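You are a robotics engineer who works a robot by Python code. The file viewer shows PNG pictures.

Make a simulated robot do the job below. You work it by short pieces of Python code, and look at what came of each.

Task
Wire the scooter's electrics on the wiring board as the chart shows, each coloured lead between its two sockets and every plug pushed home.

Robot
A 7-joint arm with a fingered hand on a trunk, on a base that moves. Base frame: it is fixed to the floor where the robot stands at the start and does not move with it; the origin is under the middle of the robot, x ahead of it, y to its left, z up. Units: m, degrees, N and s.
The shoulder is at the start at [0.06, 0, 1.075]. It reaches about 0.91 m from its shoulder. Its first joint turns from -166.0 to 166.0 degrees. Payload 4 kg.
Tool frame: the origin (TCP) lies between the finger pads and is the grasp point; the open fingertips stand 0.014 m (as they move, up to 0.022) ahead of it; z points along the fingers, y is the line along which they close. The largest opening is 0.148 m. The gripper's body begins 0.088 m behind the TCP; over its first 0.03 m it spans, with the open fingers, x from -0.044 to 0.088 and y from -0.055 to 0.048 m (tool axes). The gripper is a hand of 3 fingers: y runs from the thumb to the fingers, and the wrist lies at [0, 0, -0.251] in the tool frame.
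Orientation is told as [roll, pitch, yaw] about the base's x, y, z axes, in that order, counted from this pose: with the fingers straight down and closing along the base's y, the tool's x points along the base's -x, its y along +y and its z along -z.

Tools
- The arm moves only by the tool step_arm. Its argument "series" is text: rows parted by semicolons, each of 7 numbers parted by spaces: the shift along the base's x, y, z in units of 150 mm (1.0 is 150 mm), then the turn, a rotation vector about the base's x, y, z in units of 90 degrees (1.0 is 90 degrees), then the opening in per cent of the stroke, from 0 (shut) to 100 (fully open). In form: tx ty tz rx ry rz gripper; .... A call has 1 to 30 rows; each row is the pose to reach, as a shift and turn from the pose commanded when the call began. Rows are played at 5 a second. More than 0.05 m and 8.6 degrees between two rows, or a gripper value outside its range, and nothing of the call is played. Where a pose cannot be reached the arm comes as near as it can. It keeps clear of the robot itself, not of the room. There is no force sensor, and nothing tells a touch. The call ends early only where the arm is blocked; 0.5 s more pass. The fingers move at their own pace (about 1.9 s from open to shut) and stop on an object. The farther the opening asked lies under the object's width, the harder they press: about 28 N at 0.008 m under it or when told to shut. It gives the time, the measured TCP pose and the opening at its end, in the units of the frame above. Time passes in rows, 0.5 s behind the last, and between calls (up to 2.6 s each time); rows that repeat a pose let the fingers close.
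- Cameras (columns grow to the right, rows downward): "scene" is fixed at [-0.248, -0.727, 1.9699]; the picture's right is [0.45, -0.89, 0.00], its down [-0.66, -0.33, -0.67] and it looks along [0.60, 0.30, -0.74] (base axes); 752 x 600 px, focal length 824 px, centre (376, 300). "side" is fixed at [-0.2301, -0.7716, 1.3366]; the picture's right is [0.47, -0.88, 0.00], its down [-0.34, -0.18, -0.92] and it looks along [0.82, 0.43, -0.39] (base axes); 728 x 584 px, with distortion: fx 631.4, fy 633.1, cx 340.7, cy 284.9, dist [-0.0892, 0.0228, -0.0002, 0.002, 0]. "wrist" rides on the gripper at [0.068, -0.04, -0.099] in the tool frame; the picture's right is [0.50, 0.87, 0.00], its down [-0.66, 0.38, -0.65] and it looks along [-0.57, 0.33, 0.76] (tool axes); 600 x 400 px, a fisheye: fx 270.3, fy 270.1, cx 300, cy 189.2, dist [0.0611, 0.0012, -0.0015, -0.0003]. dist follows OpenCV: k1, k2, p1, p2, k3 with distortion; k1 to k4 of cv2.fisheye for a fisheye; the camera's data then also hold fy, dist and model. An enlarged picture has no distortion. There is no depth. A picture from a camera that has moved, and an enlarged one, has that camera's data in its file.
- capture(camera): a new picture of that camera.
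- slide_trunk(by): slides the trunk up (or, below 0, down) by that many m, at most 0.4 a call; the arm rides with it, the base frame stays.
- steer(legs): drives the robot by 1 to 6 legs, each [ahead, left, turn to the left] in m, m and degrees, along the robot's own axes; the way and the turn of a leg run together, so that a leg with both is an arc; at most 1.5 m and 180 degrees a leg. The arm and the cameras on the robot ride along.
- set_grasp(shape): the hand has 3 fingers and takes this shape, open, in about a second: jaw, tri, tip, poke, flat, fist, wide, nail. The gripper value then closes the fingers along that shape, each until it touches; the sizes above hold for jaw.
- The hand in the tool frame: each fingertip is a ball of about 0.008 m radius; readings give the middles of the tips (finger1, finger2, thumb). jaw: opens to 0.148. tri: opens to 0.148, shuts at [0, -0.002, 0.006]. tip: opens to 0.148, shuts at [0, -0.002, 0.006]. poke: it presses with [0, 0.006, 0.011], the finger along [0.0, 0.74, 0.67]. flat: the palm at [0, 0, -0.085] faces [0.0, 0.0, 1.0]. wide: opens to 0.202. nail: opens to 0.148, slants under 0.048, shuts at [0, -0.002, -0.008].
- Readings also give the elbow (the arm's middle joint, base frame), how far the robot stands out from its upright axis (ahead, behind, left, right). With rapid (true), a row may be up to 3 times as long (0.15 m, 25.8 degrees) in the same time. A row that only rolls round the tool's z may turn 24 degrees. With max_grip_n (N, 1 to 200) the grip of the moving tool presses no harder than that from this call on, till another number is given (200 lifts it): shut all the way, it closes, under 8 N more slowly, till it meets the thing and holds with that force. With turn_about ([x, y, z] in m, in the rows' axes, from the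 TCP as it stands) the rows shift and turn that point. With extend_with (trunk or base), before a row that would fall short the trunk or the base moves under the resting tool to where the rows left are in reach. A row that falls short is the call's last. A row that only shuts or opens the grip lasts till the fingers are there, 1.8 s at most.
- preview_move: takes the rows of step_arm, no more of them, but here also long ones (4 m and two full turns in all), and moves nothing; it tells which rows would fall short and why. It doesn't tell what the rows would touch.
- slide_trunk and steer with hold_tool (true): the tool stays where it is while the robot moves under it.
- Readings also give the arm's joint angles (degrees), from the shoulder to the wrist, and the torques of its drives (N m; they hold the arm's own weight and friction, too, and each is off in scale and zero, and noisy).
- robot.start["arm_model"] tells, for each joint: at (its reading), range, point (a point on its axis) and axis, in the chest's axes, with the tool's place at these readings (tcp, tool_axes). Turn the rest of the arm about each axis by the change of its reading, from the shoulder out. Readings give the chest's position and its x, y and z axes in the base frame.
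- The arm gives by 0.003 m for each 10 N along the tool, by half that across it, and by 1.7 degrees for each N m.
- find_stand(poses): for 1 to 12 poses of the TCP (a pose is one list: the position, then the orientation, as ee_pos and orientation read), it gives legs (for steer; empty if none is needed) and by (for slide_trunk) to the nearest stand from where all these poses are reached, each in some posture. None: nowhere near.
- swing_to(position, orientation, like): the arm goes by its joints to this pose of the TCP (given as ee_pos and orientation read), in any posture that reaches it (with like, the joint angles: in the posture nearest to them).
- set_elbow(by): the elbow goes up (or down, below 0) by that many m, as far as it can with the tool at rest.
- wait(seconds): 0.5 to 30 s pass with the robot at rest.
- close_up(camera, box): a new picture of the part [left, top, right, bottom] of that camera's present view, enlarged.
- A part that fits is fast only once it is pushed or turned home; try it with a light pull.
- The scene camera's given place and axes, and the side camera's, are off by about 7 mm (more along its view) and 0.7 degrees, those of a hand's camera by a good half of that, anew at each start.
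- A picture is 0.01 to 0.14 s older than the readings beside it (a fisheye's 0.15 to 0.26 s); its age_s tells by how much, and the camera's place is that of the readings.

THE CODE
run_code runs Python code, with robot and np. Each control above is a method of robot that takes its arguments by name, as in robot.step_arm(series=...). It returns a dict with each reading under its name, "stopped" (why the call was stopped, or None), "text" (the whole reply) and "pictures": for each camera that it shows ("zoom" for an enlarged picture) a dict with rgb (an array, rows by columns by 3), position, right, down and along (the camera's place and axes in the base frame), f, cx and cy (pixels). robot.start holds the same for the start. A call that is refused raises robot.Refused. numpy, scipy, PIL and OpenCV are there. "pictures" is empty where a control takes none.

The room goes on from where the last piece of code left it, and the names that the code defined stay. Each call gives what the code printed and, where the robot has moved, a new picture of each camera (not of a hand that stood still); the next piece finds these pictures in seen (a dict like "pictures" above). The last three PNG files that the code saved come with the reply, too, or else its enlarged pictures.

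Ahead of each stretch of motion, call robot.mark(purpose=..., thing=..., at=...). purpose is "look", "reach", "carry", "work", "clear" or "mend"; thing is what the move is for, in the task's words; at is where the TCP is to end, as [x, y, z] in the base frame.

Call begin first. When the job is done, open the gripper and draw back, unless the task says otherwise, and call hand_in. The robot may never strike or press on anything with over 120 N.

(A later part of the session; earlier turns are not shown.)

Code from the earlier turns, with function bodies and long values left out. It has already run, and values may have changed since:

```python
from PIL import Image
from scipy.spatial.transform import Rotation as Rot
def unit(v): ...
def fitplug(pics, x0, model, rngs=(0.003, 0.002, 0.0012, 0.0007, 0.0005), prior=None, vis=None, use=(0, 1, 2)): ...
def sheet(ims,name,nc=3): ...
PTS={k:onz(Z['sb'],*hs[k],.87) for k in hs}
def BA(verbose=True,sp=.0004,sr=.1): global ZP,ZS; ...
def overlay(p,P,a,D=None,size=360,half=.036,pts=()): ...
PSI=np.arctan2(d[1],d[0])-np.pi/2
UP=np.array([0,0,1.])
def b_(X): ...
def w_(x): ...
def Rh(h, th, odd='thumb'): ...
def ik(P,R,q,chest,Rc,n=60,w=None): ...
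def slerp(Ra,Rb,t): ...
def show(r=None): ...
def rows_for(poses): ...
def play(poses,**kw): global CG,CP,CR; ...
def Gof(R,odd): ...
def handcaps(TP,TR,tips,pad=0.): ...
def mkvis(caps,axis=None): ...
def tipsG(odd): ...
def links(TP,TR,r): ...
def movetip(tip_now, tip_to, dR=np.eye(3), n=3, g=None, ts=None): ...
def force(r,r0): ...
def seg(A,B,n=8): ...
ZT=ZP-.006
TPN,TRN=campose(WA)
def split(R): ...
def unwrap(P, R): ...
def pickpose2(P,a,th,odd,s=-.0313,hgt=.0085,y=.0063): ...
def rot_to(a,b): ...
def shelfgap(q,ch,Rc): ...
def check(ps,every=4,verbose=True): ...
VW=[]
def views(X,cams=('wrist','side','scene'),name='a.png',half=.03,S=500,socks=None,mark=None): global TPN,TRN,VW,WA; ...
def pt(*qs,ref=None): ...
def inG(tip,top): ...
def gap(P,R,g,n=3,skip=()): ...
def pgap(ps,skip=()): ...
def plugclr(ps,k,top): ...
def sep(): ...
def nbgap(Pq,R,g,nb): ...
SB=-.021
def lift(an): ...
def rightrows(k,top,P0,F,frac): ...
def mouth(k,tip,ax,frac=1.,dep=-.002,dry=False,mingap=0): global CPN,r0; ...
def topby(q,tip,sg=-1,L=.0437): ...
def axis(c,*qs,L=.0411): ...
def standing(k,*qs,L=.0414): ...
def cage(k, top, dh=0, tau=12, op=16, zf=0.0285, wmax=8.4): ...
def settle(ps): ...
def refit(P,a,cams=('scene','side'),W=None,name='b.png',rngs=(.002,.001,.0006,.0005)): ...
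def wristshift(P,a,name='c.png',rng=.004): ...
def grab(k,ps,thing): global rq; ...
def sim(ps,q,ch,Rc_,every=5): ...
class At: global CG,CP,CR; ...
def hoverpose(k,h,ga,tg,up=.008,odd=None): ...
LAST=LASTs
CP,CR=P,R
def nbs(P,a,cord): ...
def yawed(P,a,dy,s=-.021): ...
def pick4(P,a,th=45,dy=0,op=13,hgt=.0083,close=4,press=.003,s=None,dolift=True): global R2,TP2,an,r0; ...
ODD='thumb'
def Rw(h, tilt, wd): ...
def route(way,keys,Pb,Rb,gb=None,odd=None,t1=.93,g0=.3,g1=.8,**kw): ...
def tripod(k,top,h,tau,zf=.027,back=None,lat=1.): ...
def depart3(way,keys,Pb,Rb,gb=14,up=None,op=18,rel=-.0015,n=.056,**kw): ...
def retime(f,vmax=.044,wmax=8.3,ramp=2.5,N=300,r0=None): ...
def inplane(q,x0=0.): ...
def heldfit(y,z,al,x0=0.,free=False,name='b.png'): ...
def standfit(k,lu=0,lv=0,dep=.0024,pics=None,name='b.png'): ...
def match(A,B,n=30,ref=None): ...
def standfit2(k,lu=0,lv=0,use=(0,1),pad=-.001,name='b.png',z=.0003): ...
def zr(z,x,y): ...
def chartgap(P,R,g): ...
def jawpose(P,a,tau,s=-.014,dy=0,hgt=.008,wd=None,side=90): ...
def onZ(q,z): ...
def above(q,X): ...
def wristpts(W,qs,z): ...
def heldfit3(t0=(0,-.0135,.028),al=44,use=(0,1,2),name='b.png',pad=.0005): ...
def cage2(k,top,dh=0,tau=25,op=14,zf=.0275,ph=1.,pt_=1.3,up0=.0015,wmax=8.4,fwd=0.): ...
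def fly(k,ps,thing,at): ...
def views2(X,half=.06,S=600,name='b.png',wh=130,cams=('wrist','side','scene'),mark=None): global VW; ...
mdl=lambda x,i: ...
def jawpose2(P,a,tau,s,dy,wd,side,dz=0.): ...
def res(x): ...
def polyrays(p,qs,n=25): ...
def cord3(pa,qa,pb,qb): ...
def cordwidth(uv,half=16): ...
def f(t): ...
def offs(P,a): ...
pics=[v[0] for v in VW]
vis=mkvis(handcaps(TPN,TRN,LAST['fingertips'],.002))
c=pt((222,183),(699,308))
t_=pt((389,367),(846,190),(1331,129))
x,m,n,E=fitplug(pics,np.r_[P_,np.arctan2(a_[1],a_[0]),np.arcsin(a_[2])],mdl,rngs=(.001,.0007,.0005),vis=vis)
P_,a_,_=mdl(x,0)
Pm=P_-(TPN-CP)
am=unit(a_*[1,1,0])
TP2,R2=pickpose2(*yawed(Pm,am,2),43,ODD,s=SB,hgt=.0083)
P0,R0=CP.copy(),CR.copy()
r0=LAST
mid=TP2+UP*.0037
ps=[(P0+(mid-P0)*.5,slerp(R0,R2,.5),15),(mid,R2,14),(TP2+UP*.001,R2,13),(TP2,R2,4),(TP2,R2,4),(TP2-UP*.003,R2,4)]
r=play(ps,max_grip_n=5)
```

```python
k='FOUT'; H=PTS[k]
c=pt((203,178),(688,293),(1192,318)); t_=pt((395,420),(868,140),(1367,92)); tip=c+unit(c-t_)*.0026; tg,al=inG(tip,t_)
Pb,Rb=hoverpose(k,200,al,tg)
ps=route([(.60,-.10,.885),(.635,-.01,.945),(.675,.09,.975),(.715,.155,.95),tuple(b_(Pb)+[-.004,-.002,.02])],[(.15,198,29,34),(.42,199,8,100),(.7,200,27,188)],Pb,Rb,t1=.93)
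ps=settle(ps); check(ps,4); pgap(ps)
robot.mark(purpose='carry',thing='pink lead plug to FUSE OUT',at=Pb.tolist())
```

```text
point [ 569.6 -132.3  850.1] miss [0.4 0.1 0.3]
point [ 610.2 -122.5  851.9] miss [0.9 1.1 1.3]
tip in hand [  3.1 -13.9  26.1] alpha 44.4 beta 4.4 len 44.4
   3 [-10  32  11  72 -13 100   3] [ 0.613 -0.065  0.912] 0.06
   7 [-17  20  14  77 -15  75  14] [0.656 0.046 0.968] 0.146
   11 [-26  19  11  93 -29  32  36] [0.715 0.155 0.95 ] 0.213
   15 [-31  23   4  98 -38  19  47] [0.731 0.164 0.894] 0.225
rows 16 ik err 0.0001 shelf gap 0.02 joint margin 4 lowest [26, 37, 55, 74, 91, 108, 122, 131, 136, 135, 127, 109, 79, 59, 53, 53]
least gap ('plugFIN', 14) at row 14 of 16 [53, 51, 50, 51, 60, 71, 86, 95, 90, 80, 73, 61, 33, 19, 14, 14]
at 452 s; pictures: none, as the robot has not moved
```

```python
ps=route([(.592,-.095,.878),(.62,-.005,.935),(.67,.09,.975),(.715,.155,.95),tuple(b_(Pb)+[-.004,-.002,.02])],[(.15,200,29,42),(.42,200,9,105),(.7,200,27,188)],Pb,Rb,t1=.93)
ps=settle(ps); check(ps,4); pgap(ps)
q=np.array(LAST['joint angles']); gs=[]
for P,R,g in ps: q,e,el=ik(P,R,q,np.array(LAST['chest position']),np.array(LAST['chest axes']).T,15); gs.append(shelfgap(q,np.array(LAST['chest position']),np.array(LAST['chest axes']).T))
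if min(gs)>.028:
    r=play(ps); show(); print(tipsG(ODD),sep())
    views(H+UP*.024,half=.034,socks=[k],mark=H)
```

```text
3 [-11  32  11  77 -16  98   4] [ 0.596 -0.07   0.894] 0.077
   7 [-17  20  15  79 -15  78  13] [0.638 0.033 0.957] 0.147
   11 [-23  18  14  88 -24  44  29] [0.7   0.137 0.966] 0.202
   15 [-31  23   5  98 -39  20  47] [0.731 0.164 0.894] 0.225
   16 [-31  23   5  98 -39  19  47] [0.731 0.164 0.894] 0.225
rows 17 ik err 0.0001 shelf gap 0.025 joint margin 4 lowest [24, 30, 41, 55, 71, 89, 106, 121, 131, 136, 134, 126, 106, 77, 59, 53, 53]
least gap ('plugFIN', 14) at row 15 of 17 [52, 48, 38, 37, 41, 53, 69, 85, 93, 90, 80, 73, 58, 32, 18, 14, 14]
at 452 s; pictures: none, as the robot has not moved
```

```python
print(np.round(gs,3), LAST['joint angles'], shelfgap(np.array(LAST['joint angles']),np.array(LAST['chest position']),np.array(LAST['chest axes']).T))
```

```text
[0.025 0.029 0.05  0.077 0.099 0.118 0.133 0.147 0.16  0.174 0.189 0.202 0.213 0.219 0.223 0.225 0.225] [-1.1, 45.5, 13.5, 66.4, -13.1, 112.2, -3.6] 0.02620798230661512
at 452 s; pictures: none, as the robot has not moved
```

```python
r=play(ps); show(); print(tipsG(ODD),sep())
views(H+UP*.024,half=.034,socks=[k],mark=H)
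```

```text
t 455.5 tcp(b) [0.7323 0.1655 0.8936] ori [44.0, 0.0, -85.9] open 0.0098 q [-28.6, 23.8, 7.6, 97.2, -40.5, 20.3, 47.8] elbow [ 0.3323 -0.0727  1.2081] chest [ 0.1256 -0.1591  0.9139]
tips [ 11.1   4.4   5.1 -10.7   3.9   4.7   0.4  -7.8   3.6] tau [-0.13, -19.77, 0.42, -5.54, -0.14, -0.46, -0.03]
[[11.1, 4.4, 5.1], [-10.7, 3.9, 4.7], [0.4, -7.8, 3.6]] 21.809401642411007
FOUT 1.6 ok;
at 455 s; pictures: scene, wrist, side, a.png
```

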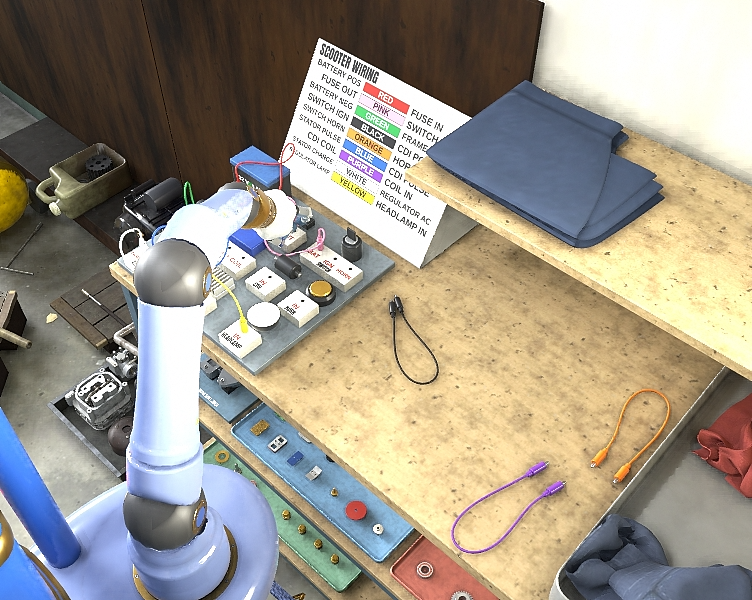

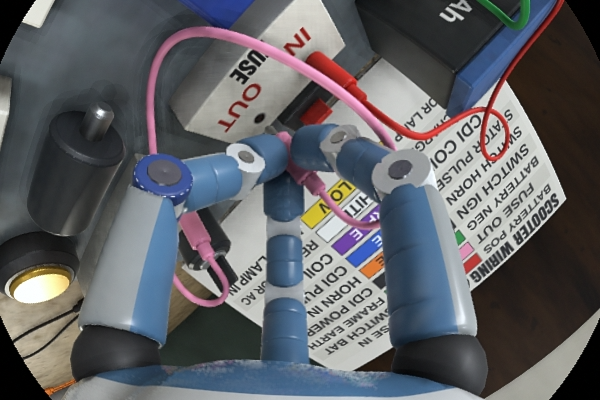

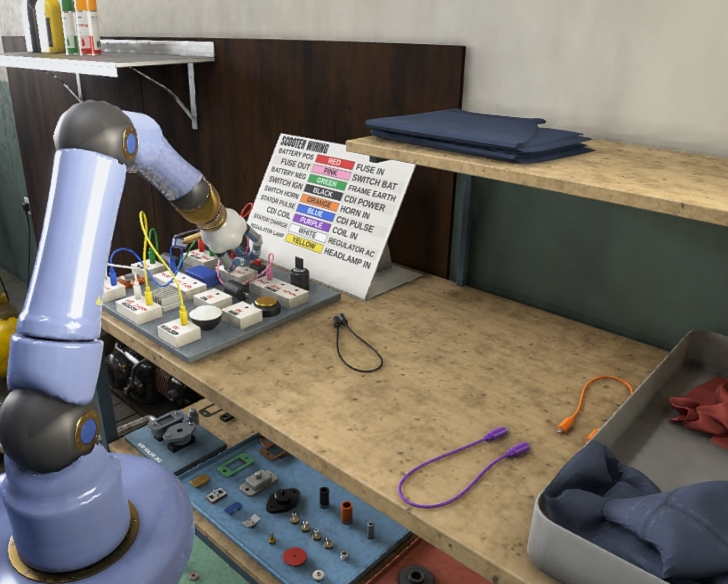

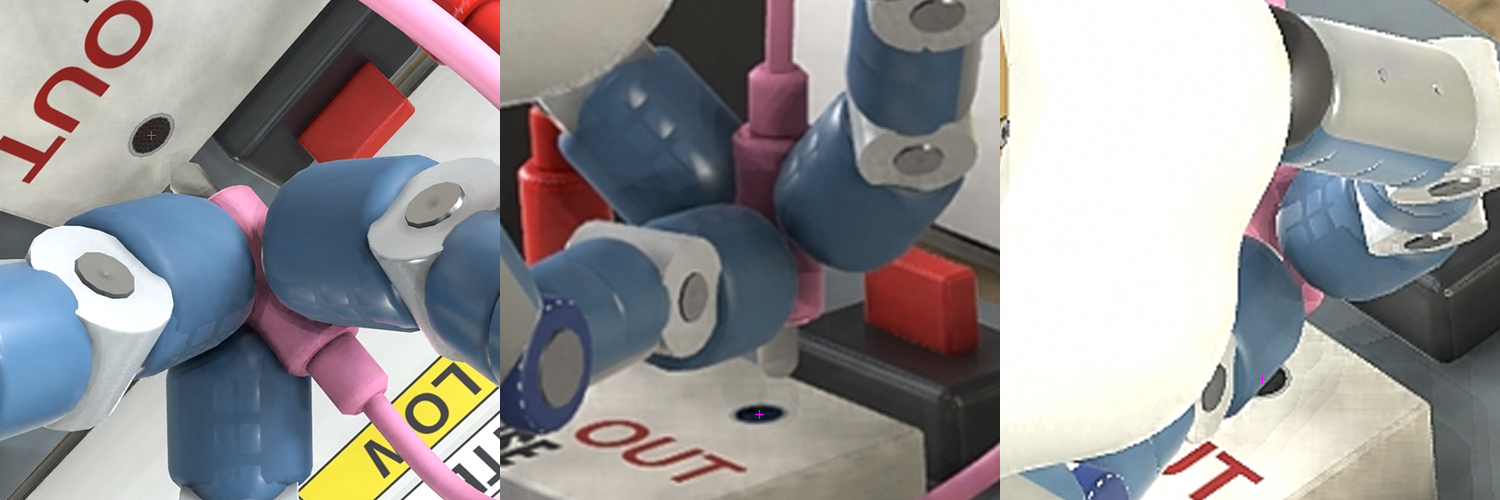

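```python
c=pt((190,178),(779,358),ref=H); print(b_(inplane((190,178),0.)-H)*1000)
tip,ax,top=axis(c,(372,402),(778,68))
mouth(k,tip,ax,1.,dep=-.003,dry=True)
views2(H+UP*.035,half=.085,S=700,wh=150,mark=H)
```

```text
point [ 3.5 -0.6  7.3] miss [0.1 0.1]
[ 4.876  -0.8772  6.3739]
lean [ 2.1 -2. ] res 0.9 tip [ 3.4 -0.5  4.7]
tip in hand [  0.9 -13.2  29.6] alpha 45.3 beta 2.5 len 44.7
[('coil', 9), ('bFUSE', 9), ('plugFIN', 10)] tilt 46
not moved
at 455 s; pictures: none, as the robot has not moved
```

View b.png

```text
The path b.png is not an absolute path, it should start with `/`. Maybe you meant /b.png?
```

```python
im=np.array(Image.open('b.png')); Image.fromarray(im[:,:1400]).save('c.png'); Image.fromarray(im[:,1400:]).save('a.png')
```

```text
at 455 s; pictures: c.png, a.png
```

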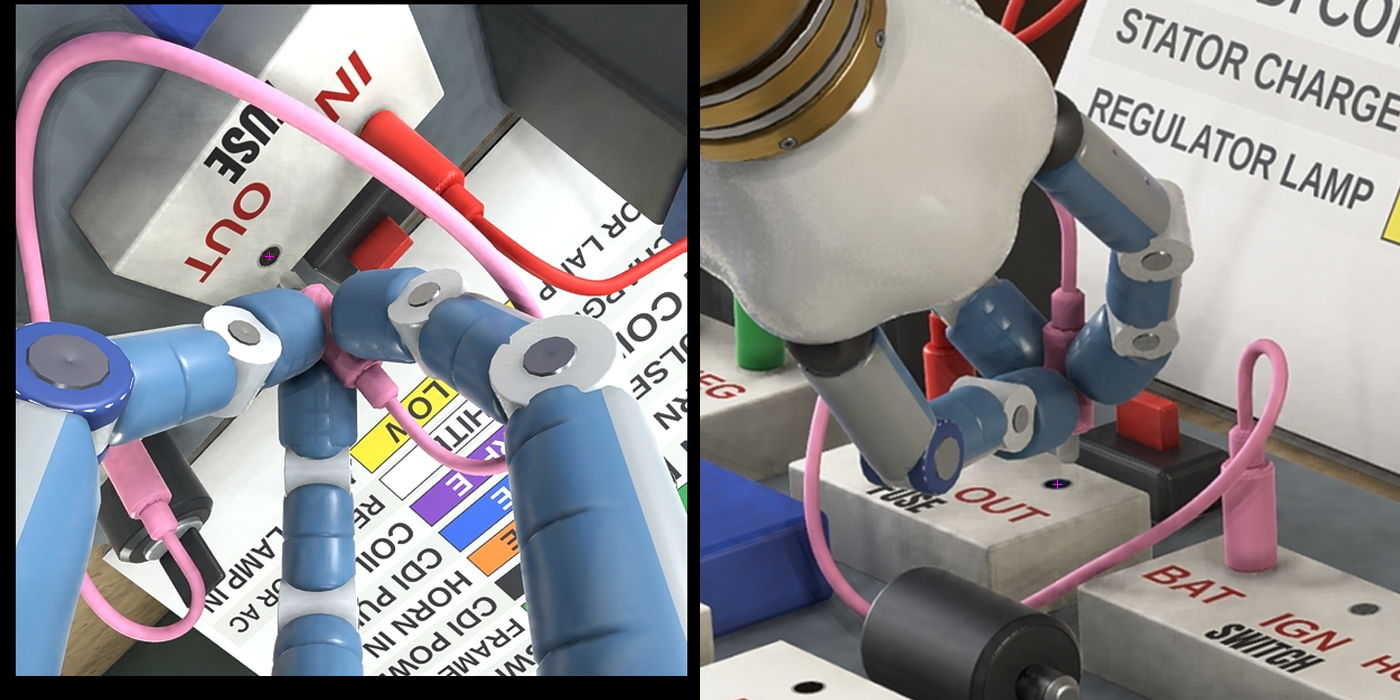

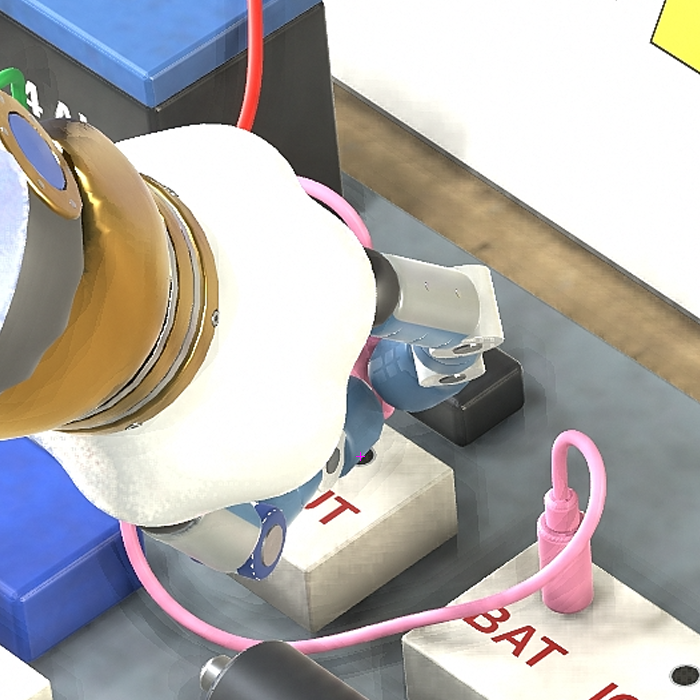

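```python
def mouth2(k,tip,ax,lean=(0,0),dep=-.003,dry=False):
    global r0
    H=PTS[k]; want=-unit(w_([np.tan(np.radians(lean[0])),np.tan(np.radians(lean[1])),1.])); dR=rot_to(ax,want); r0=LAST
    ang=np.degrees(Rot.from_matrix(dR).magnitude()); n=max(2,int(np.ceil(ang/7)))
    ps=movetip(tip,H+UP*.004,dR,ts=[(i/n)**.85 for i in range(1,n+1)]); Pe,Re,g=ps[-1]
    ps+=[(Pe-UP*.002,Re,g),(Pe+UP*(dep-.004),Re,g)]
    print(gap(ps[-1][0],Re,g),gap(ps[-1][0],Re,15,n=2),'tilt',round(np.degrees(np.linalg.norm(split(Re)[0]))))
    if dry: return
    r=play(ps); f=force(r,r0); print('F',f,'tips',tipsG(ODD),'sep',round(sep(),1),'lag',np.round(b_(np.array(r['ee_pos'])-CP)*1000,1)); return f
tip=tip+w_([.0003,0,0])
robot.mark(purpose='carry',thing='pink lead plug into FUSE OUT',at=(CP-UP*.009).tolist())
f=mouth2(k,tip,ax,lean=(-1,-3.5),dep=-.0033)
views(H+UP*.022,half=.034,mark=H)
```

```text
[('coil', 4), ('bFUSE', 7), ('plugFIN', 13)] [('coil', -1), ('bFUSE', 1)] tilt 48
F [-0.7  0.4  1.1] tips [[9.8, 4.2, 5.4], [-10.2, 3.4, 4.5], [0.3, -7.9, 2.5]] sep 20.0 lag [ 0.4  1.4 -0.3]
at 457 s; pictures: scene, wrist, side, a.png
```

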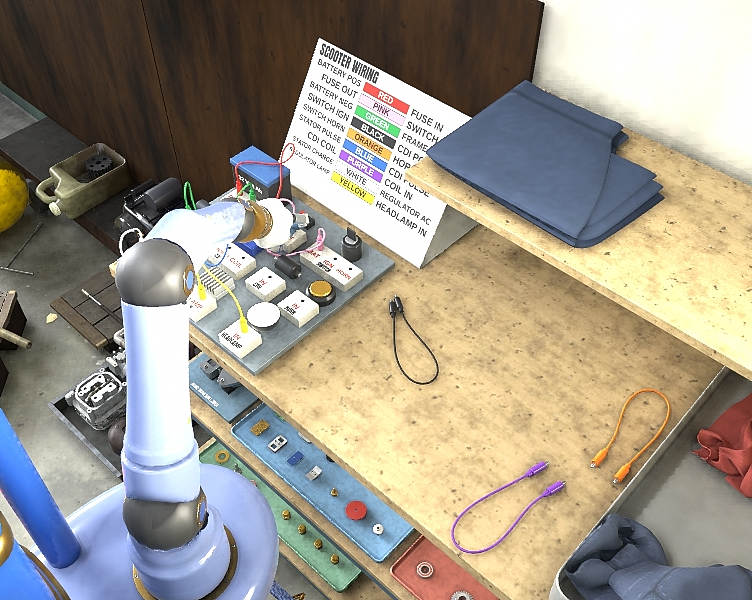

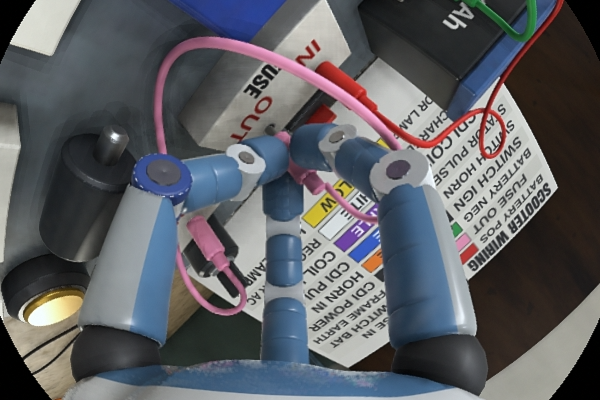

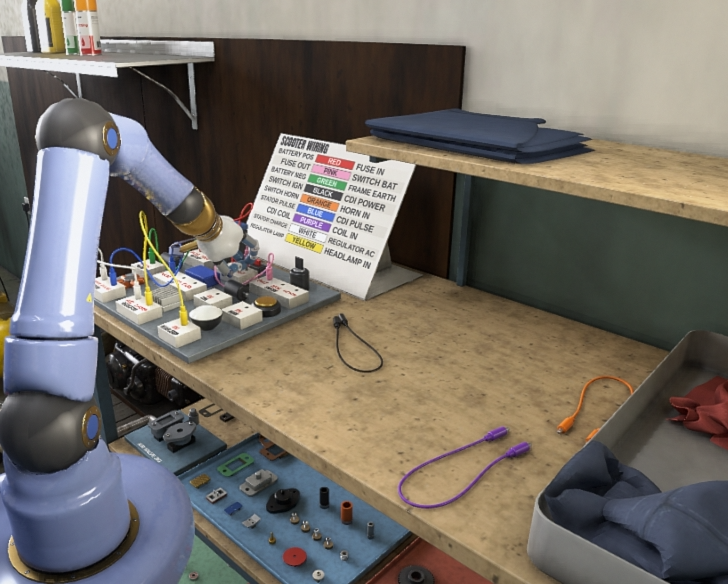

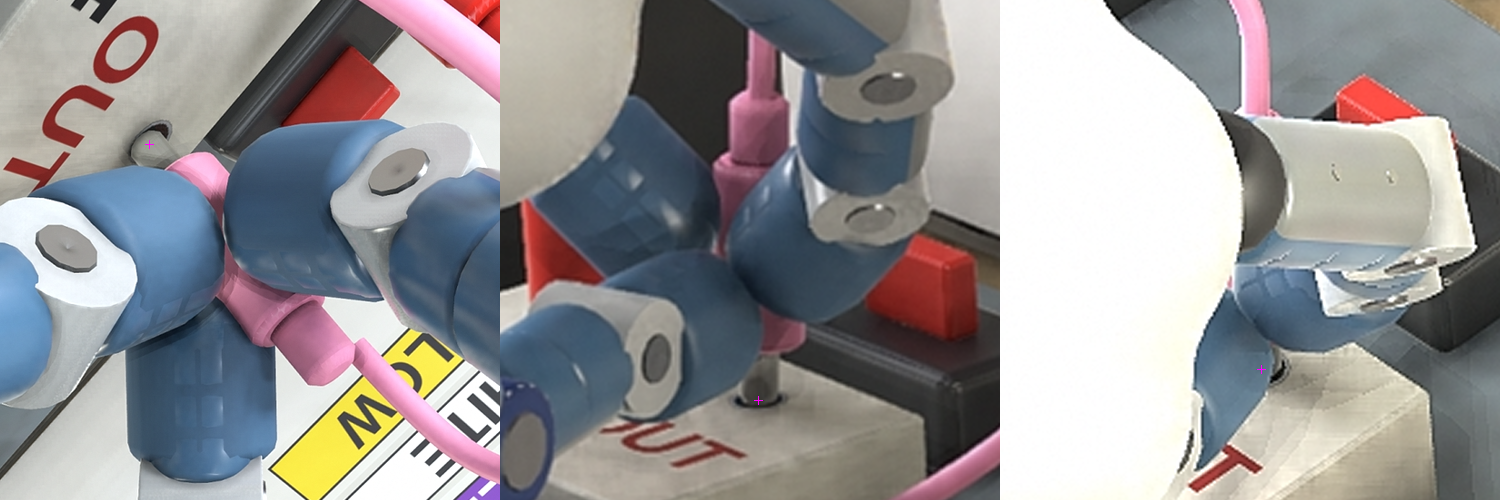

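```python
pt((340,366),(757,98),ref=H); top=standing(k,(340,366),(757,98)); inG(H+unit(H-top)*.0023,top)
print([np.round(b_(inplane((340,366),x0)-H)*1000,1) for x0 in (-.001,0,.001)])
def quickcage(k,lean,dh,tau=22,op=16,zf=.0275,ts=(.18,.55,.88,1.),ph=1.,pt_=1.15,close=4):
    H=PTS[k]; ax=unit(w_([np.tan(np.radians(lean[0])),np.tan(np.radians(lean[1])),1.])); Pa,Ra=CP+UP*.0004,CR.copy(); tv,h=unwrap(Pa,Ra)
    A1=rot_to(UP,ax); Rb=A1@Rh(h+dh,-tau); Pb=H+ax*zf-Rb[:,2]*.0055
    t0=np.degrees(np.linalg.norm(tv)); A0=Ra@Rh(h,-t0).T
    f=lambda t:(Pa+(Pb-Pa)*t,slerp(A0,A1,t**pt_)@Rh(h+dh*t**ph,-(t0+(tau-t0)*t**pt_)))
    ps=[(Pa,Ra,op)]+[(*f(t),op if t<1 else op-3) for t in ts]+[(Pb,Rb,close)]
    print('steps deg',[round(np.degrees(Rot.from_matrix(a[1]@b[1].T).magnitude())) for a,b in zip(ps,ps[1:])])
    return ps,[(*f(t),op) for t in np.linspace(0,1,9)]
for dh in (25,35,45):
    ps,fine=quickcage(k,(10,9),dh,tau=24); print(dh); pgap(fine)
    for ln in ((3,3),(9,8),(14,13)): plugclr(fine[::2],k,H+w_([np.tan(np.radians(ln[0])),np.tan(np.radians(ln[1])),1.]))
    print('f1 dip,pip',[np.round(b_(links(*p[:2],.02)[0][j]-H)*1000).tolist() for p in (fine[0],fine[4],fine[-1]) for j in (1,2)])
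check(ps,1)
```

```text
point [ 1.1 -1.9 43. ] miss [1. 1.]
top [ 1.3 -1.8 42.6] lean [ 1.8 -2.4] res 1.7
tip in hand [  0.2 -13.4  30.4] alpha 48.6 beta 2.3 len 45.0
[array([-0.5, -1.8, 42.3]), array([-2.3, -1.4, 42.7]), array([-4.1, -1. , 43.1])]
steps deg [7, 16, 16, 6, 0]
25
least gap ('plugFIN', -5) at row 8 of 9 [-1, 2, 4, 3, 1, -1, -2, -4, -5]
to plug [[1.2, 6.3, 9.0], [2.7, 3.7, 6.9], [4.5, 3.4, 5.0], [6.4, 5.3, 3.0], [7.9, 8.5, 0.7]]
to plug [[1.6, 8.7, 9.8], [2.1, 5.0, 8.0], [3.2, 3.2, 6.6], [4.6, 3.7, 5.1], [5.9, 5.9, 3.5]]
to plug [[2.5, 11.1, 10.1], [2.2, 6.9, 8.7], [2.6, 4.1, 7.7], [3.4, 3.2, 6.7], [4.3, 4.3, 5.6]]
f1 dip,pip [[-18.0, 27.0, 49.0], [-39.0, 33.0, 76.0], [-12.0, 33.0, 48.0], [-28.0, 39.0, 78.0], [-7.0, 39.0, 45.0], [-15.0, 49.0, 78.0]]
steps deg [8, 19, 18, 7, 0]
35
least gap ('coil', -1) at row 0 of 9 [-1, 2, 4, 4, 3, 2, 1, 0, -1]
to plug [[1.2, 6.3, 9.0], [3.1, 3.3, 6.8], [4.9, 3.1, 4.9], [6.3, 5.5, 2.9], [7.2, 9.0, 0.8]]
to plug [[1.6, 8.7, 9.8], [2.7, 4.4, 8.0], [4.0, 2.5, 6.5], [5.1, 3.3, 5.0], [5.8, 6.0, 3.5]]
to plug [[2.5, 11.1, 10.1], [2.9, 6.3, 8.7], [3.6, 3.1, 7.6], [4.3, 2.3, 6.6], [4.8, 3.8, 5.6]]
f1 dip,pip [[-18.0, 27.0, 49.0], [-39.0, 33.0, 76.0], [-15.0, 32.0, 48.0], [-31.0, 36.0, 79.0], [-12.0, 36.0, 47.0], [-21.0, 44.0, 80.0]]
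steps deg [10, 21, 20, 7, 0]
45
least gap ('coil', -1) at row 0 of 9 [-1, 2, 4, 5, 5, 4, 4, 3, 3]
to plug [[1.2, 6.3, 9.0], [3.5, 2.9, 6.8], [5.3, 2.9, 4.7], [6.3, 5.6, 2.7], [6.5, 9.4, 1.1]]
to plug [[1.6, 8.7, 9.8], [3.2, 3.9, 7.9], [4.7, 1.8, 6.4], [5.6, 2.9, 4.8], [5.6, 6.1, 3.5]]
to plug [[2.5, 11.1, 10.1], [3.5, 5.7, 8.6], [4.6, 2.1, 7.5], [5.3, 1.4, 6.4], [5.3, 3.4, 5.6]]
f1 dip,pip [[-18.0, 27.0, 49.0], [-39.0, 33.0, 76.0], [-17.0, 31.0, 48.0], [-33.0, 33.0, 79.0], [-17.0, 32.0, 48.0], [-25.0, 37.0, 82.0]]
   0 [-38  23  -4 103 -51  13  62] [0.726 0.164 0.886] 0.236
   1 [-16  25  20  98 -36  19  34] [0.729 0.166 0.886] 0.207
   2 [ -1  37  42  79 -24  44   0] [0.735 0.169 0.888] 0.151
   3 [ -8  52  45  49 -25  75 -19] [0.741 0.172 0.889] 0.13
   4 [-16  60  44  28 -27  90 -27] [0.743 0.173 0.89 ] 0.138
   5 [-16  60  44  28 -27  90 -27] [0.743 0.173 0.89 ] 0.138
rows 6 ik err 0.0001 shelf gap 0.13 joint margin 25 lowest [38, 39, 44, 49, 51, 52]
at 457 s; pictures: none, as the robot has not moved
```

```python
ps,fine=quickcage(k,(9,6),48,tau=25,ts=(.16,.52,.87,1.)); pgap(fine)
for ln in ((2,-2),(9,6),(14,13)): plugclr(fine[::2],k,H+w_([np.tan(np.radians(ln[0])),np.tan(np.radians(ln[1])),1.]))
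ps=[(CP-UP*.0015,CR,4),(CP-UP*.0005,CR,14)]+ps[1:]
robot.mark(purpose='work',thing='regrip pink plug in FUSE OUT for the push',at=ps[-1][0].tolist())
t0_=LAST['time_s']; r=play(ps,rapid=True); rq=LAST; print(r['time_s']-t0_,tipsG(ODD),r['joint angles'])
views(H+UP*.022,half=.034,mark=H)
```

```text
steps deg [9, 21, 21, 8, 0]
least gap ('coil', -1) at row 0 of 9 [-1, 2, 4, 5, 6, 6, 6, 7, 7]
to plug [[3.2, 3.7, 8.5], [5.4, 1.2, 6.2], [6.9, 2.3, 4.1], [7.5, 5.7, 1.9], [7.2, 9.8, 0.3]]
to plug [[2.3, 7.7, 9.7], [3.9, 3.1, 7.9], [5.2, 1.2, 6.3], [5.8, 2.5, 4.9], [5.5, 5.5, 3.8]]
to plug [[2.5, 11.1, 10.1], [3.6, 5.9, 8.7], [4.6, 2.3, 7.7], [5.1, 1.4, 6.8], [4.8, 2.8, 6.2]]
2.6999999999999886 [[5.9, 4.5, 4.2], [-6.7, 4.2, 3.9], [1.0, -7.8, 3.6]] [-10.3, 57.0, 46.9, 38.4, -24.6, 82.9, -29.3]
at 462 s; pictures: scene, wrist, side, a.png
```

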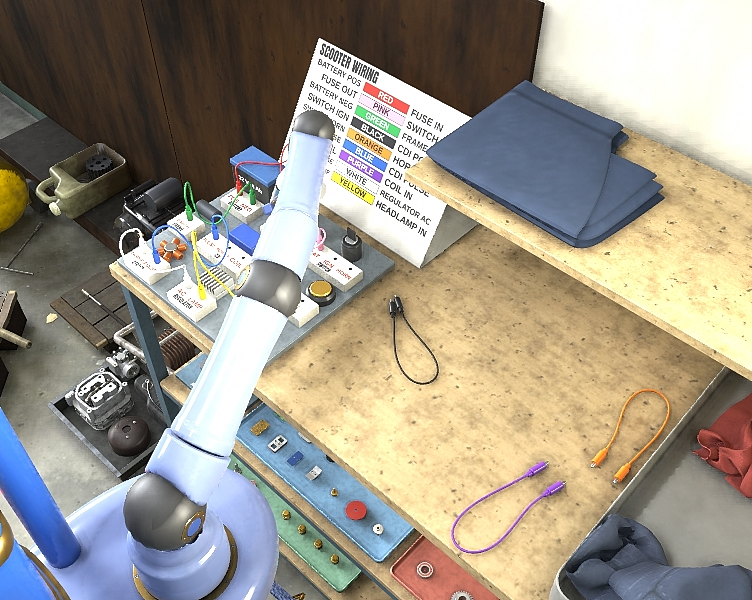

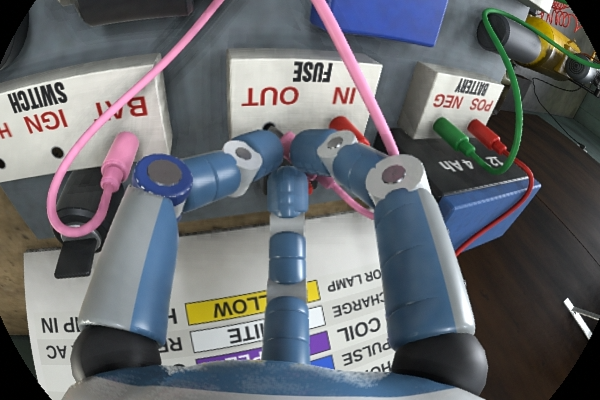

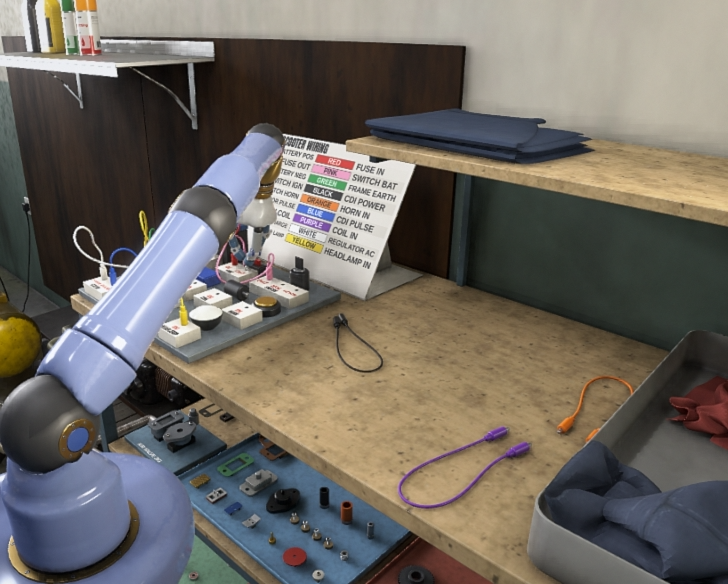

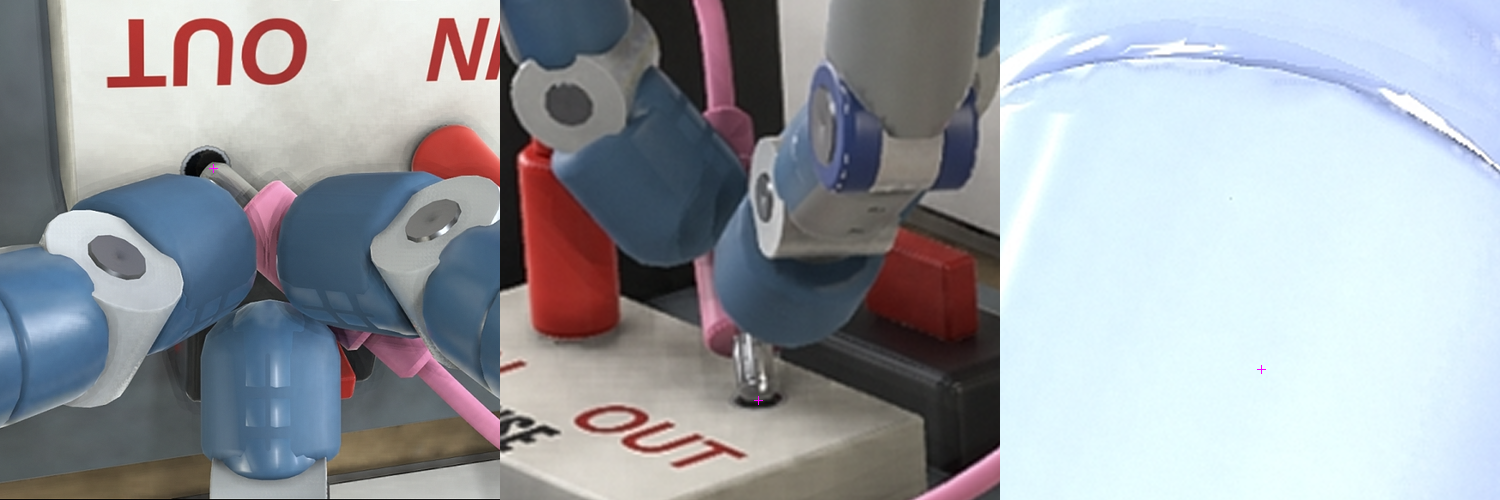

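```python
views(H+UP*.018+w_([.008,.012,0]),half=.04,mark=H,S=700,cams=('wrist','side'),socks=['SIGN','SHORN'])
views2(H+UP*.035+w_([0,.02,0]),half=.085,S=700,wh=150,mark=H,cams=('wrist','side'))
```

```text
SIGN 2.3 ok;
at 468 s; pictures: a.png, b.png
```

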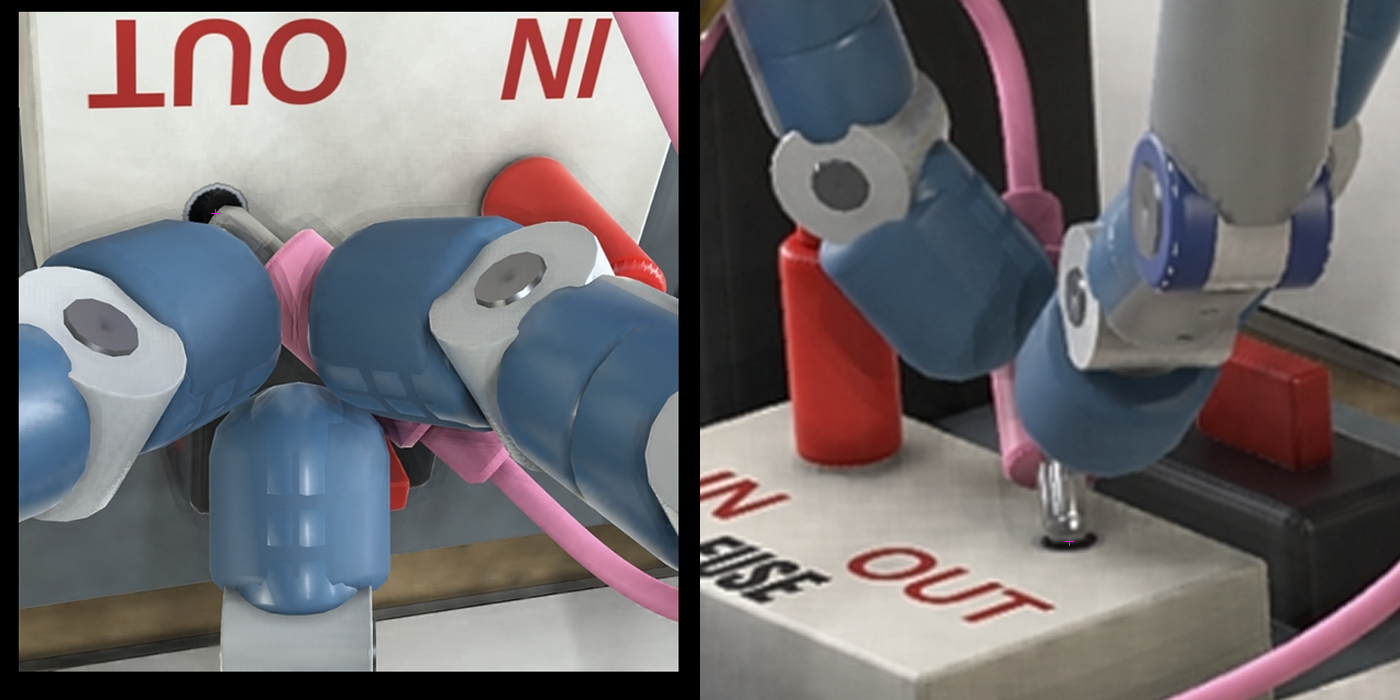

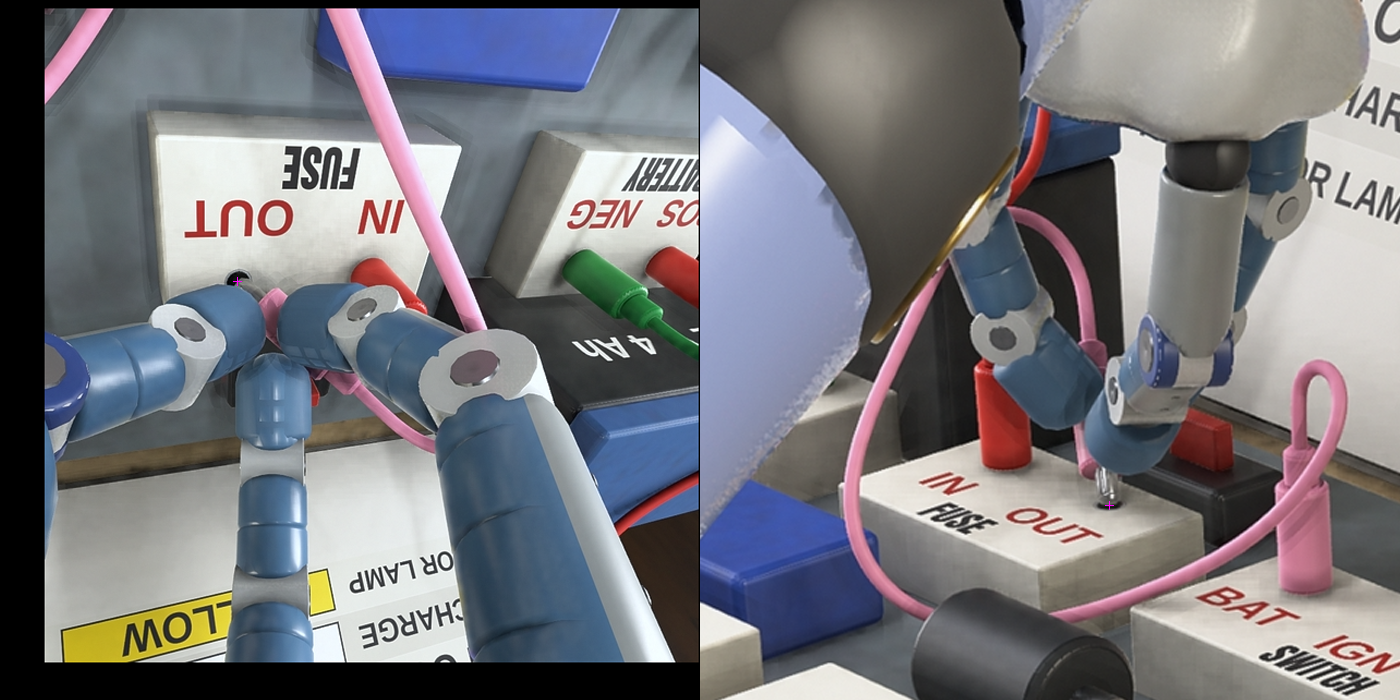

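```python
Cc=match([(375,402),(400,424),(430,441),(478,320),(450,255),(410,180),(375,100),(345,20)],[(1092,345),(1080,280),(1050,228),(1015,213),(975,235),(945,268),(900,345),(865,425),(851,500),(865,565),(915,610)])
VW2=VW
views(H+UP*.018+w_([.008,.012,0]),half=.04,mark=H,S=700,cams=('wrist','side'),socks=['SIGN','SHORN'])
c=pt((234,226),(1066,520),ref=H); top=pt((497,464),(1030,198),ref=H); a_=unit(c-top); print(np.linalg.norm(c-top),'lean',np.degrees(np.arccos(-a_[2])),'toward',np.degrees(np.arctan2(-b_(a_)[1],-b_(a_)[0])))
inG(c+a_*.0026,top); offs(c-a_*.0064,a_); show()
```

```text
[375. 402.] [1089.  327.] [22.6 33.8 31.6] 0.0
[400. 424.] [1011.  215.] [-18.2   7.8  76.5] 0.0
[430. 441.] [1025.  217.] [-3.5 22.2 69.2] 0.0
[478. 320.] [939. 279.] [-20.   35.8  54.3] 0.1
[450. 255.] [920. 310.] [-33.2  25.8  52. ] 0.1
[410. 180.] [906. 334.] [-46.2  13.5  52.4] 0.0
[375. 100.] [892. 364.] [-56.    6.6  49.2] 0.0
[345.  20.] [857. 527.] [-61.2  17.9   6.7] 0.0
SIGN 2.3 ok; 
point [1.  1.8 1.8] miss [0.2 0.2]
point [18.  27.6 29.7] miss [0.3 0.3]
0.04164615915257204 lean 47.93168158435011 toward 56.525794980546095
tip in hand [  0.7 -12.   29.5] alpha 63.0 beta 3.8 len 44.2
tips along/off [(16.7, 16.6), (17.4, 16.5), (6.4, 21.2)]
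axis at tip level [-2.8 35.1  5.5]
t 459.3 tcp(b) [0.7436 0.1728 0.8887] ori [16.2, 6.0, -38.7] open 0.0068 q [-10.3, 57.0, 46.9, 38.4, -24.6, 82.9, -29.3] elbow [ 0.4723 -0.0794  1.0788] chest [ 0.1256 -0.1591  0.9139]
tips [ 5.9  4.5  4.2 -6.7  4.2  3.9  1.  -7.8  3.6] tau [-0.04, -27.59, 3.51, -4.33, 0.27, -0.13, -0.05]
at 473 s; pictures: a.png
```

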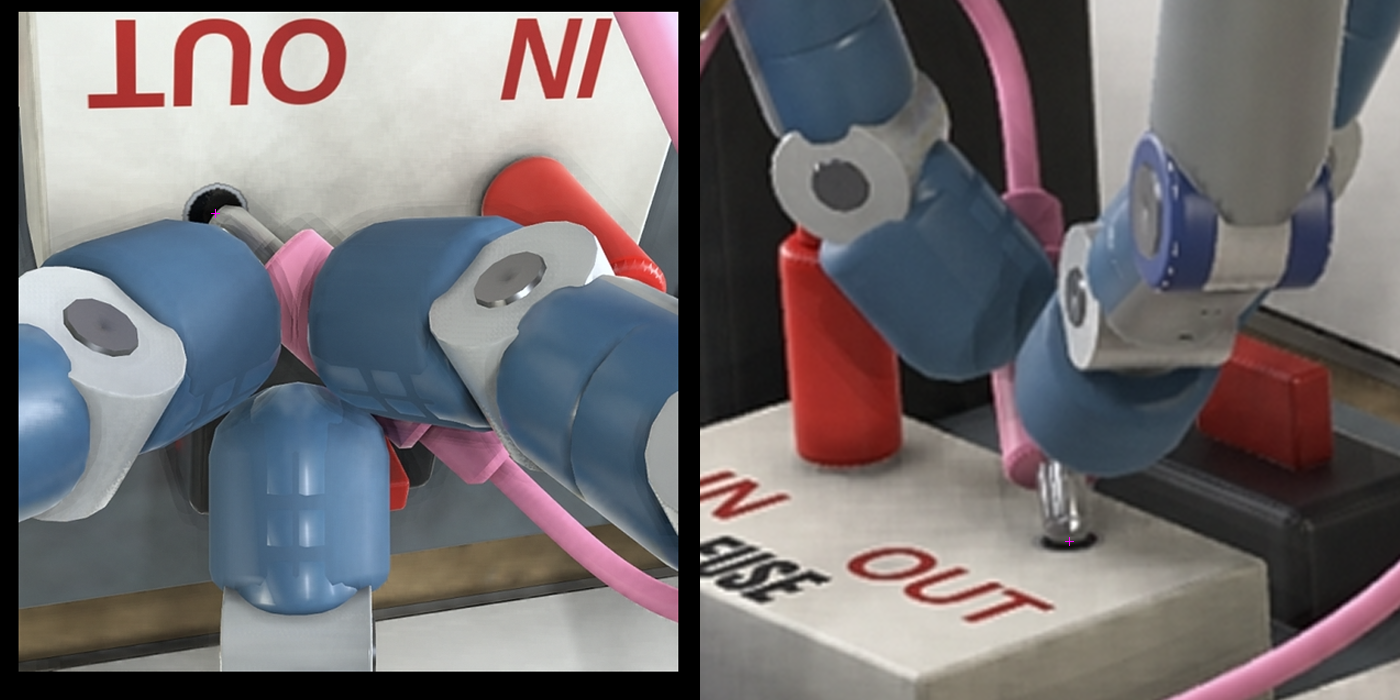

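```python
PP,AP=c-a_*.0064-(TPN-CP),a_.copy(); ch=np.array(LAST['chest position']); Rc_=np.array(LAST['chest axes']).T
print(b_(TPN-CP)*1000)
def pinchat(P,a,h,tilt,wd,s,de):
    R=Rw(h,tilt,wd); n=unit(np.cross(R[:,0],a)); n=n*np.sign(n@R[:,1]); M=P+a*s+n*de
    return M-R@np.array([0,.0055,.005]),R,np.degrees(np.arccos(R[:,2]@a))
nb=[(seg(PP,PP-AP*.026),.006),(seg(PP+AP*.0064,PP),.0025)]
for h,tilt,wd in ((240,12,225),(248,12,225),(255,12,225),(248,11,205),(248,14,245)):
  for s,de in ((-.021,-.001),(-.024,-.001)):
    Pq,Rq,al=pinchat(PP,AP,h,tilt,wd,s,de); q,e,el=ik(Pq,Rq,LAST['joint angles'],ch,Rc_,80)
    th=[round(float(min(np.linalg.norm(O-links(Pq,Rq,r_)[2,0],axis=1).min()-ro for O,ro in nb)-.008)*1000,1) for r_ in (.017,.0127)]
    print(h,tilt,wd,s,'al',round(al),np.round(b_(Pq-CP)*1000),gap(Pq,Rq,12,n=3),'thumb',th,nbgap(Pq,Rq,12,nb)[0],np.round(q).astype(int),round(e,4))
```

```text
[ 0.7416  0.4928 -0.8813]
240 12 225 -0.021 al 60 [ 3. 11. -7.] [('plugFIN', -8), ('bFUSE', 8), ('fusered', 16)] thumb [-2.3, -4.5] [-2.4, 1.1] [-16  54  40  42 -31  79 -18] 0.0
240 12 225 -0.024 al 60 [ 5. 13. -5.] [('plugFIN', -9), ('bFUSE', 10), ('fusered', 17)] thumb [-2.4, -4.6] [-2.4, 1.8] [-17  55  40  40 -31  80 -18] 0.0
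248 12 225 -0.021 al 60 [ 4. 11. -7.] [('plugFIN', -4), ('bFUSE', 8), ('fusered', 16)] thumb [-1.6, -3.9] [-1.6, 1.9] [-16  54  42  42 -32  80 -26] 0.0001
248 12 225 -0.024 al 60 [ 5. 13. -5.] [('plugFIN', -6), ('bFUSE', 10), ('fusered', 17)] thumb [-1.6, -4.0] [-1.7, 2.6] [-16  55  41  40 -32  81 -26] 0.0001
255 12 225 -0.021 al 60 [ 5. 10. -7.] [('plugFIN', -1), ('bFUSE', 9), ('fusered', 16)] thumb [-0.6, -3.0] [-0.6, 3.0] [-16  55  43  41 -33  80 -33] 0.0001
255 12 225 -0.024 al 60 [ 6. 12. -5.] [('plugFIN', -3), ('bFUSE', 11), ('fusered', 17)] thumb [-0.5, -3.1] [-0.6, 3.8] [-16  55  42  40 -33  81 -33] 0.0001
248 11 205 -0.021 al 58 [ 4. 11. -6.] [('plugFIN', -4), ('bFUSE', 10), ('fusered', 16)] thumb [-0.6, -3.1] [-0.7, 2.9] [-19  55  39  40 -35  82 -25] 0.0002
248 11 205 -0.024 al 58 [ 5. 13. -4.] [('plugFIN', -6), ('bFUSE', 12), ('fusered', 17)] thumb [-0.6, -3.1] [-0.7, 3.8] [-20  56  39  38 -35  83 -25] 0.0002
248 14 245 -0.021 al 62 [ 4. 10. -7.] [('plugFIN', -4), ('bFUSE', 7), ('fusered', 15)] thumb [-2.6, -4.8] [-2.7, 0.8] [-13  55  44  42 -29  79 -28] 0.0
248 14 245 -0.024 al 62 [ 6. 12. -5.] [('plugFIN', -6), ('bFUSE', 9), ('fusered', 16)] thumb [-2.7, -4.8] [-2.7, 1.5] [-14  56  44  40 -29  80 -28] 0.0
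at 473 s; pictures: none, as the robot has not moved
```

```python
for h,tilt,wd in ((250,8,212),(250,7,212),(254,8,212),(250,8,190),(250,9,170)):
  for s,de in ((-.019,-.0005),):
    Pq,Rq,al=pinchat(PP,AP,h,tilt,wd,s,de); q,e,el=ik(Pq,Rq,LAST['joint angles'],ch,Rc_,80)
    th=[round(float(min(np.linalg.norm(O-links(Pq,Rq,r_)[2,0],axis=1).min()-ro for O,ro in nb)-.008)*1000,1) for r_ in (.017,.0137)]
    Lk=links(Pq,Rq,.017)
    print(h,tilt,wd,s,'al',round(al),np.round(b_(Pq-CP)*1000),gap(Pq,Rq,12,n=3),'thumb',th,'f off',[round(float(np.linalg.norm(np.cross(Lk[i,0]-PP,AP)))*1000,1) for i in (0,1)],np.round(q).astype(int),round(e,4),np.round(b_(Lk[0,1]-H)*1000))
Pq,Rq,al=pinchat(PP,AP,250,8,212,-.019,-.0005)
r=robot.preview_move(series=rows_for([(Pq,Rq,12)])); print(r['text'][:300])
```

```text
250 8 212 -0.019 al 55 [ 4. 10. -8.] [('plugFIN', -3), ('bFUSE', 9), ('fusered', 15)] thumb [-0.5, -2.5] f off [14.9, 14.1] [-22  60  40  29 -35  89 -30] 0.0 [-16.  38.  33.]
250 7 212 -0.019 al 54 [ 4. 10. -8.] [('plugFIN', -3), ('bFUSE', 9), ('fusered', 15)] thumb [-0.2, -2.3] f off [14.9, 14.1] [-24  62  39  22 -35  93 -32] 0.0002 [-16.  38.  33.]
254 8 212 -0.019 al 55 [ 4. 10. -8.] [('plugFIN', -1), ('bFUSE', 9), ('fusered', 15)] thumb [0.1, -2.0] f off [14.8, 13.8] [-22  60  40  29 -35  89 -34] 0.0001 [-17.  36.  33.]
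250 8 190 -0.019 al 54 [ 4. 10. -8.] [('plugFIN', -3), ('bFUSE', 9), ('fusered', 15)] thumb [0.3, -1.9] f off [14.8, 14.0] [-24  61  38  26 -37  91 -30] 0.0001 [-16.  39.  32.]
250 9 170 -0.019 al 52 [ 4. 10. -7.] [('plugFIN', -3), ('bFUSE', 9), ('fusered', 15)] thumb [1.0, -1.3] f off [14.8, 13.9] [-28  63  36  19 -39  95 -32] 0.0 [-16.  39.  30.]
every row is in reach
fingertips at the last pose, as now bent (base frame): [[0.764, -0.021, 0.876], [0.779, -0.032, 0.877], [0.762, -0.039, 0.875]]
at 476 s; pictures: scene, wrist, side
```

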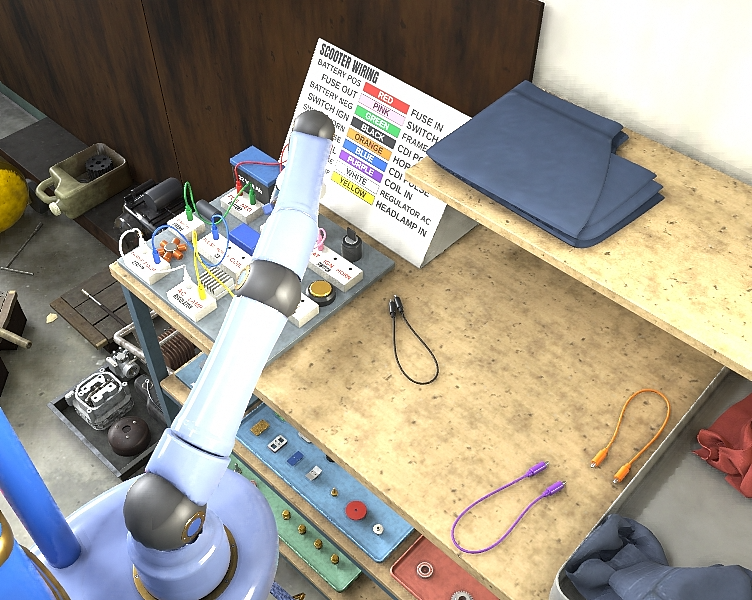

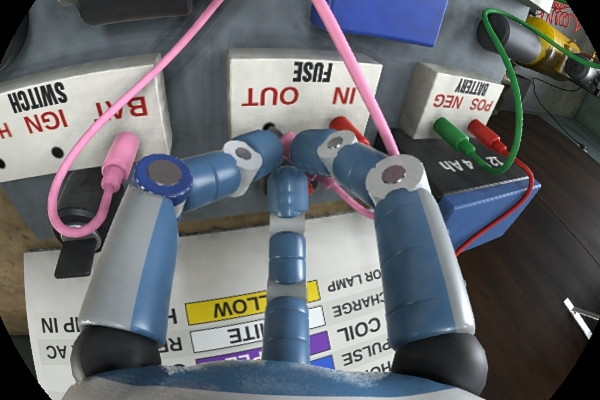

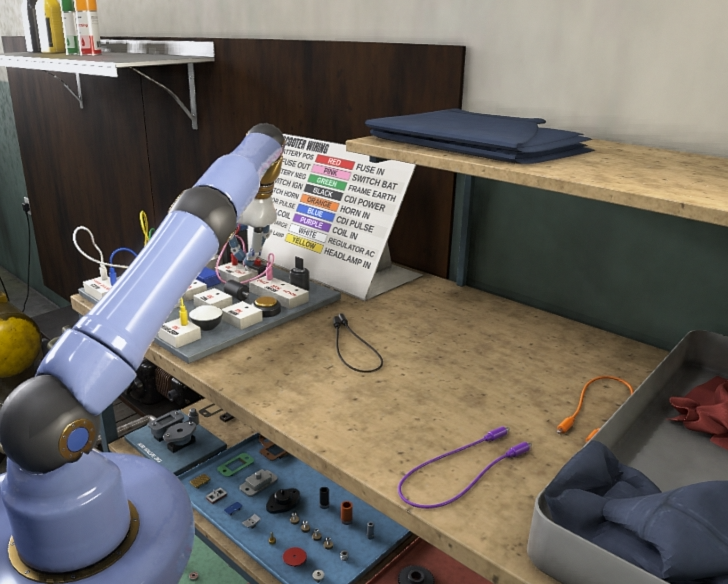

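```python
Pq,Rq,al=pinchat(PP,AP,252,8.5,182,-.019,-.001); P0,R0=CP.copy(),CR.copy()
ps=[(P0,R0,13)]+[(P0+(Pq-P0)*t,slerp(R0,Rq,min(1,t*1.3)),13) for t in (.3,.7,.95,1.)]
print([nbgap(*p,nb)[0] for p in ps])
robot.mark(purpose='mend',thing='take the tipped pink plug',at=Pq.tolist())
r0=LAST; r=play(ps,max_grip_n=5); print(tipsG(ODD),np.round(b_(np.array(r['ee_pos'])-CP)*1000,1))
views(H+UP*.018+w_([.008,.012,0]),half=.04,mark=H,S=700,cams=('wrist','side'))
```

```text
[[4.2, 13.0], [2.3, 10.9], [0.7, 8.4], [0.2, 5.8], [0.2, 5.2]]
Traceback (most recent call last):
  File "code388", line 5, in <module>
    r0=LAST; r=play(ps,max_grip_n=5); print(tipsG(ODD),np.round(b_(np.array(r['ee_pos'])-CP)*1000,1))
               ~~~~^^^^^^^^^^^^^^^^^
  File "code17", line 48, in play
    ch=poses[i:i+30]; r=upd(robot.step_arm(series=rows_for(ch),**kw)); CP,CR,CG=ch[-1]
                            ~~~~~~~~~~~~~~^^^^^^^^^^^^^^^^^^^^^^^^^^
Refused: row 3 steps farther than a row can; nothing moved
at 477 s; pictures: scene, wrist, side
```

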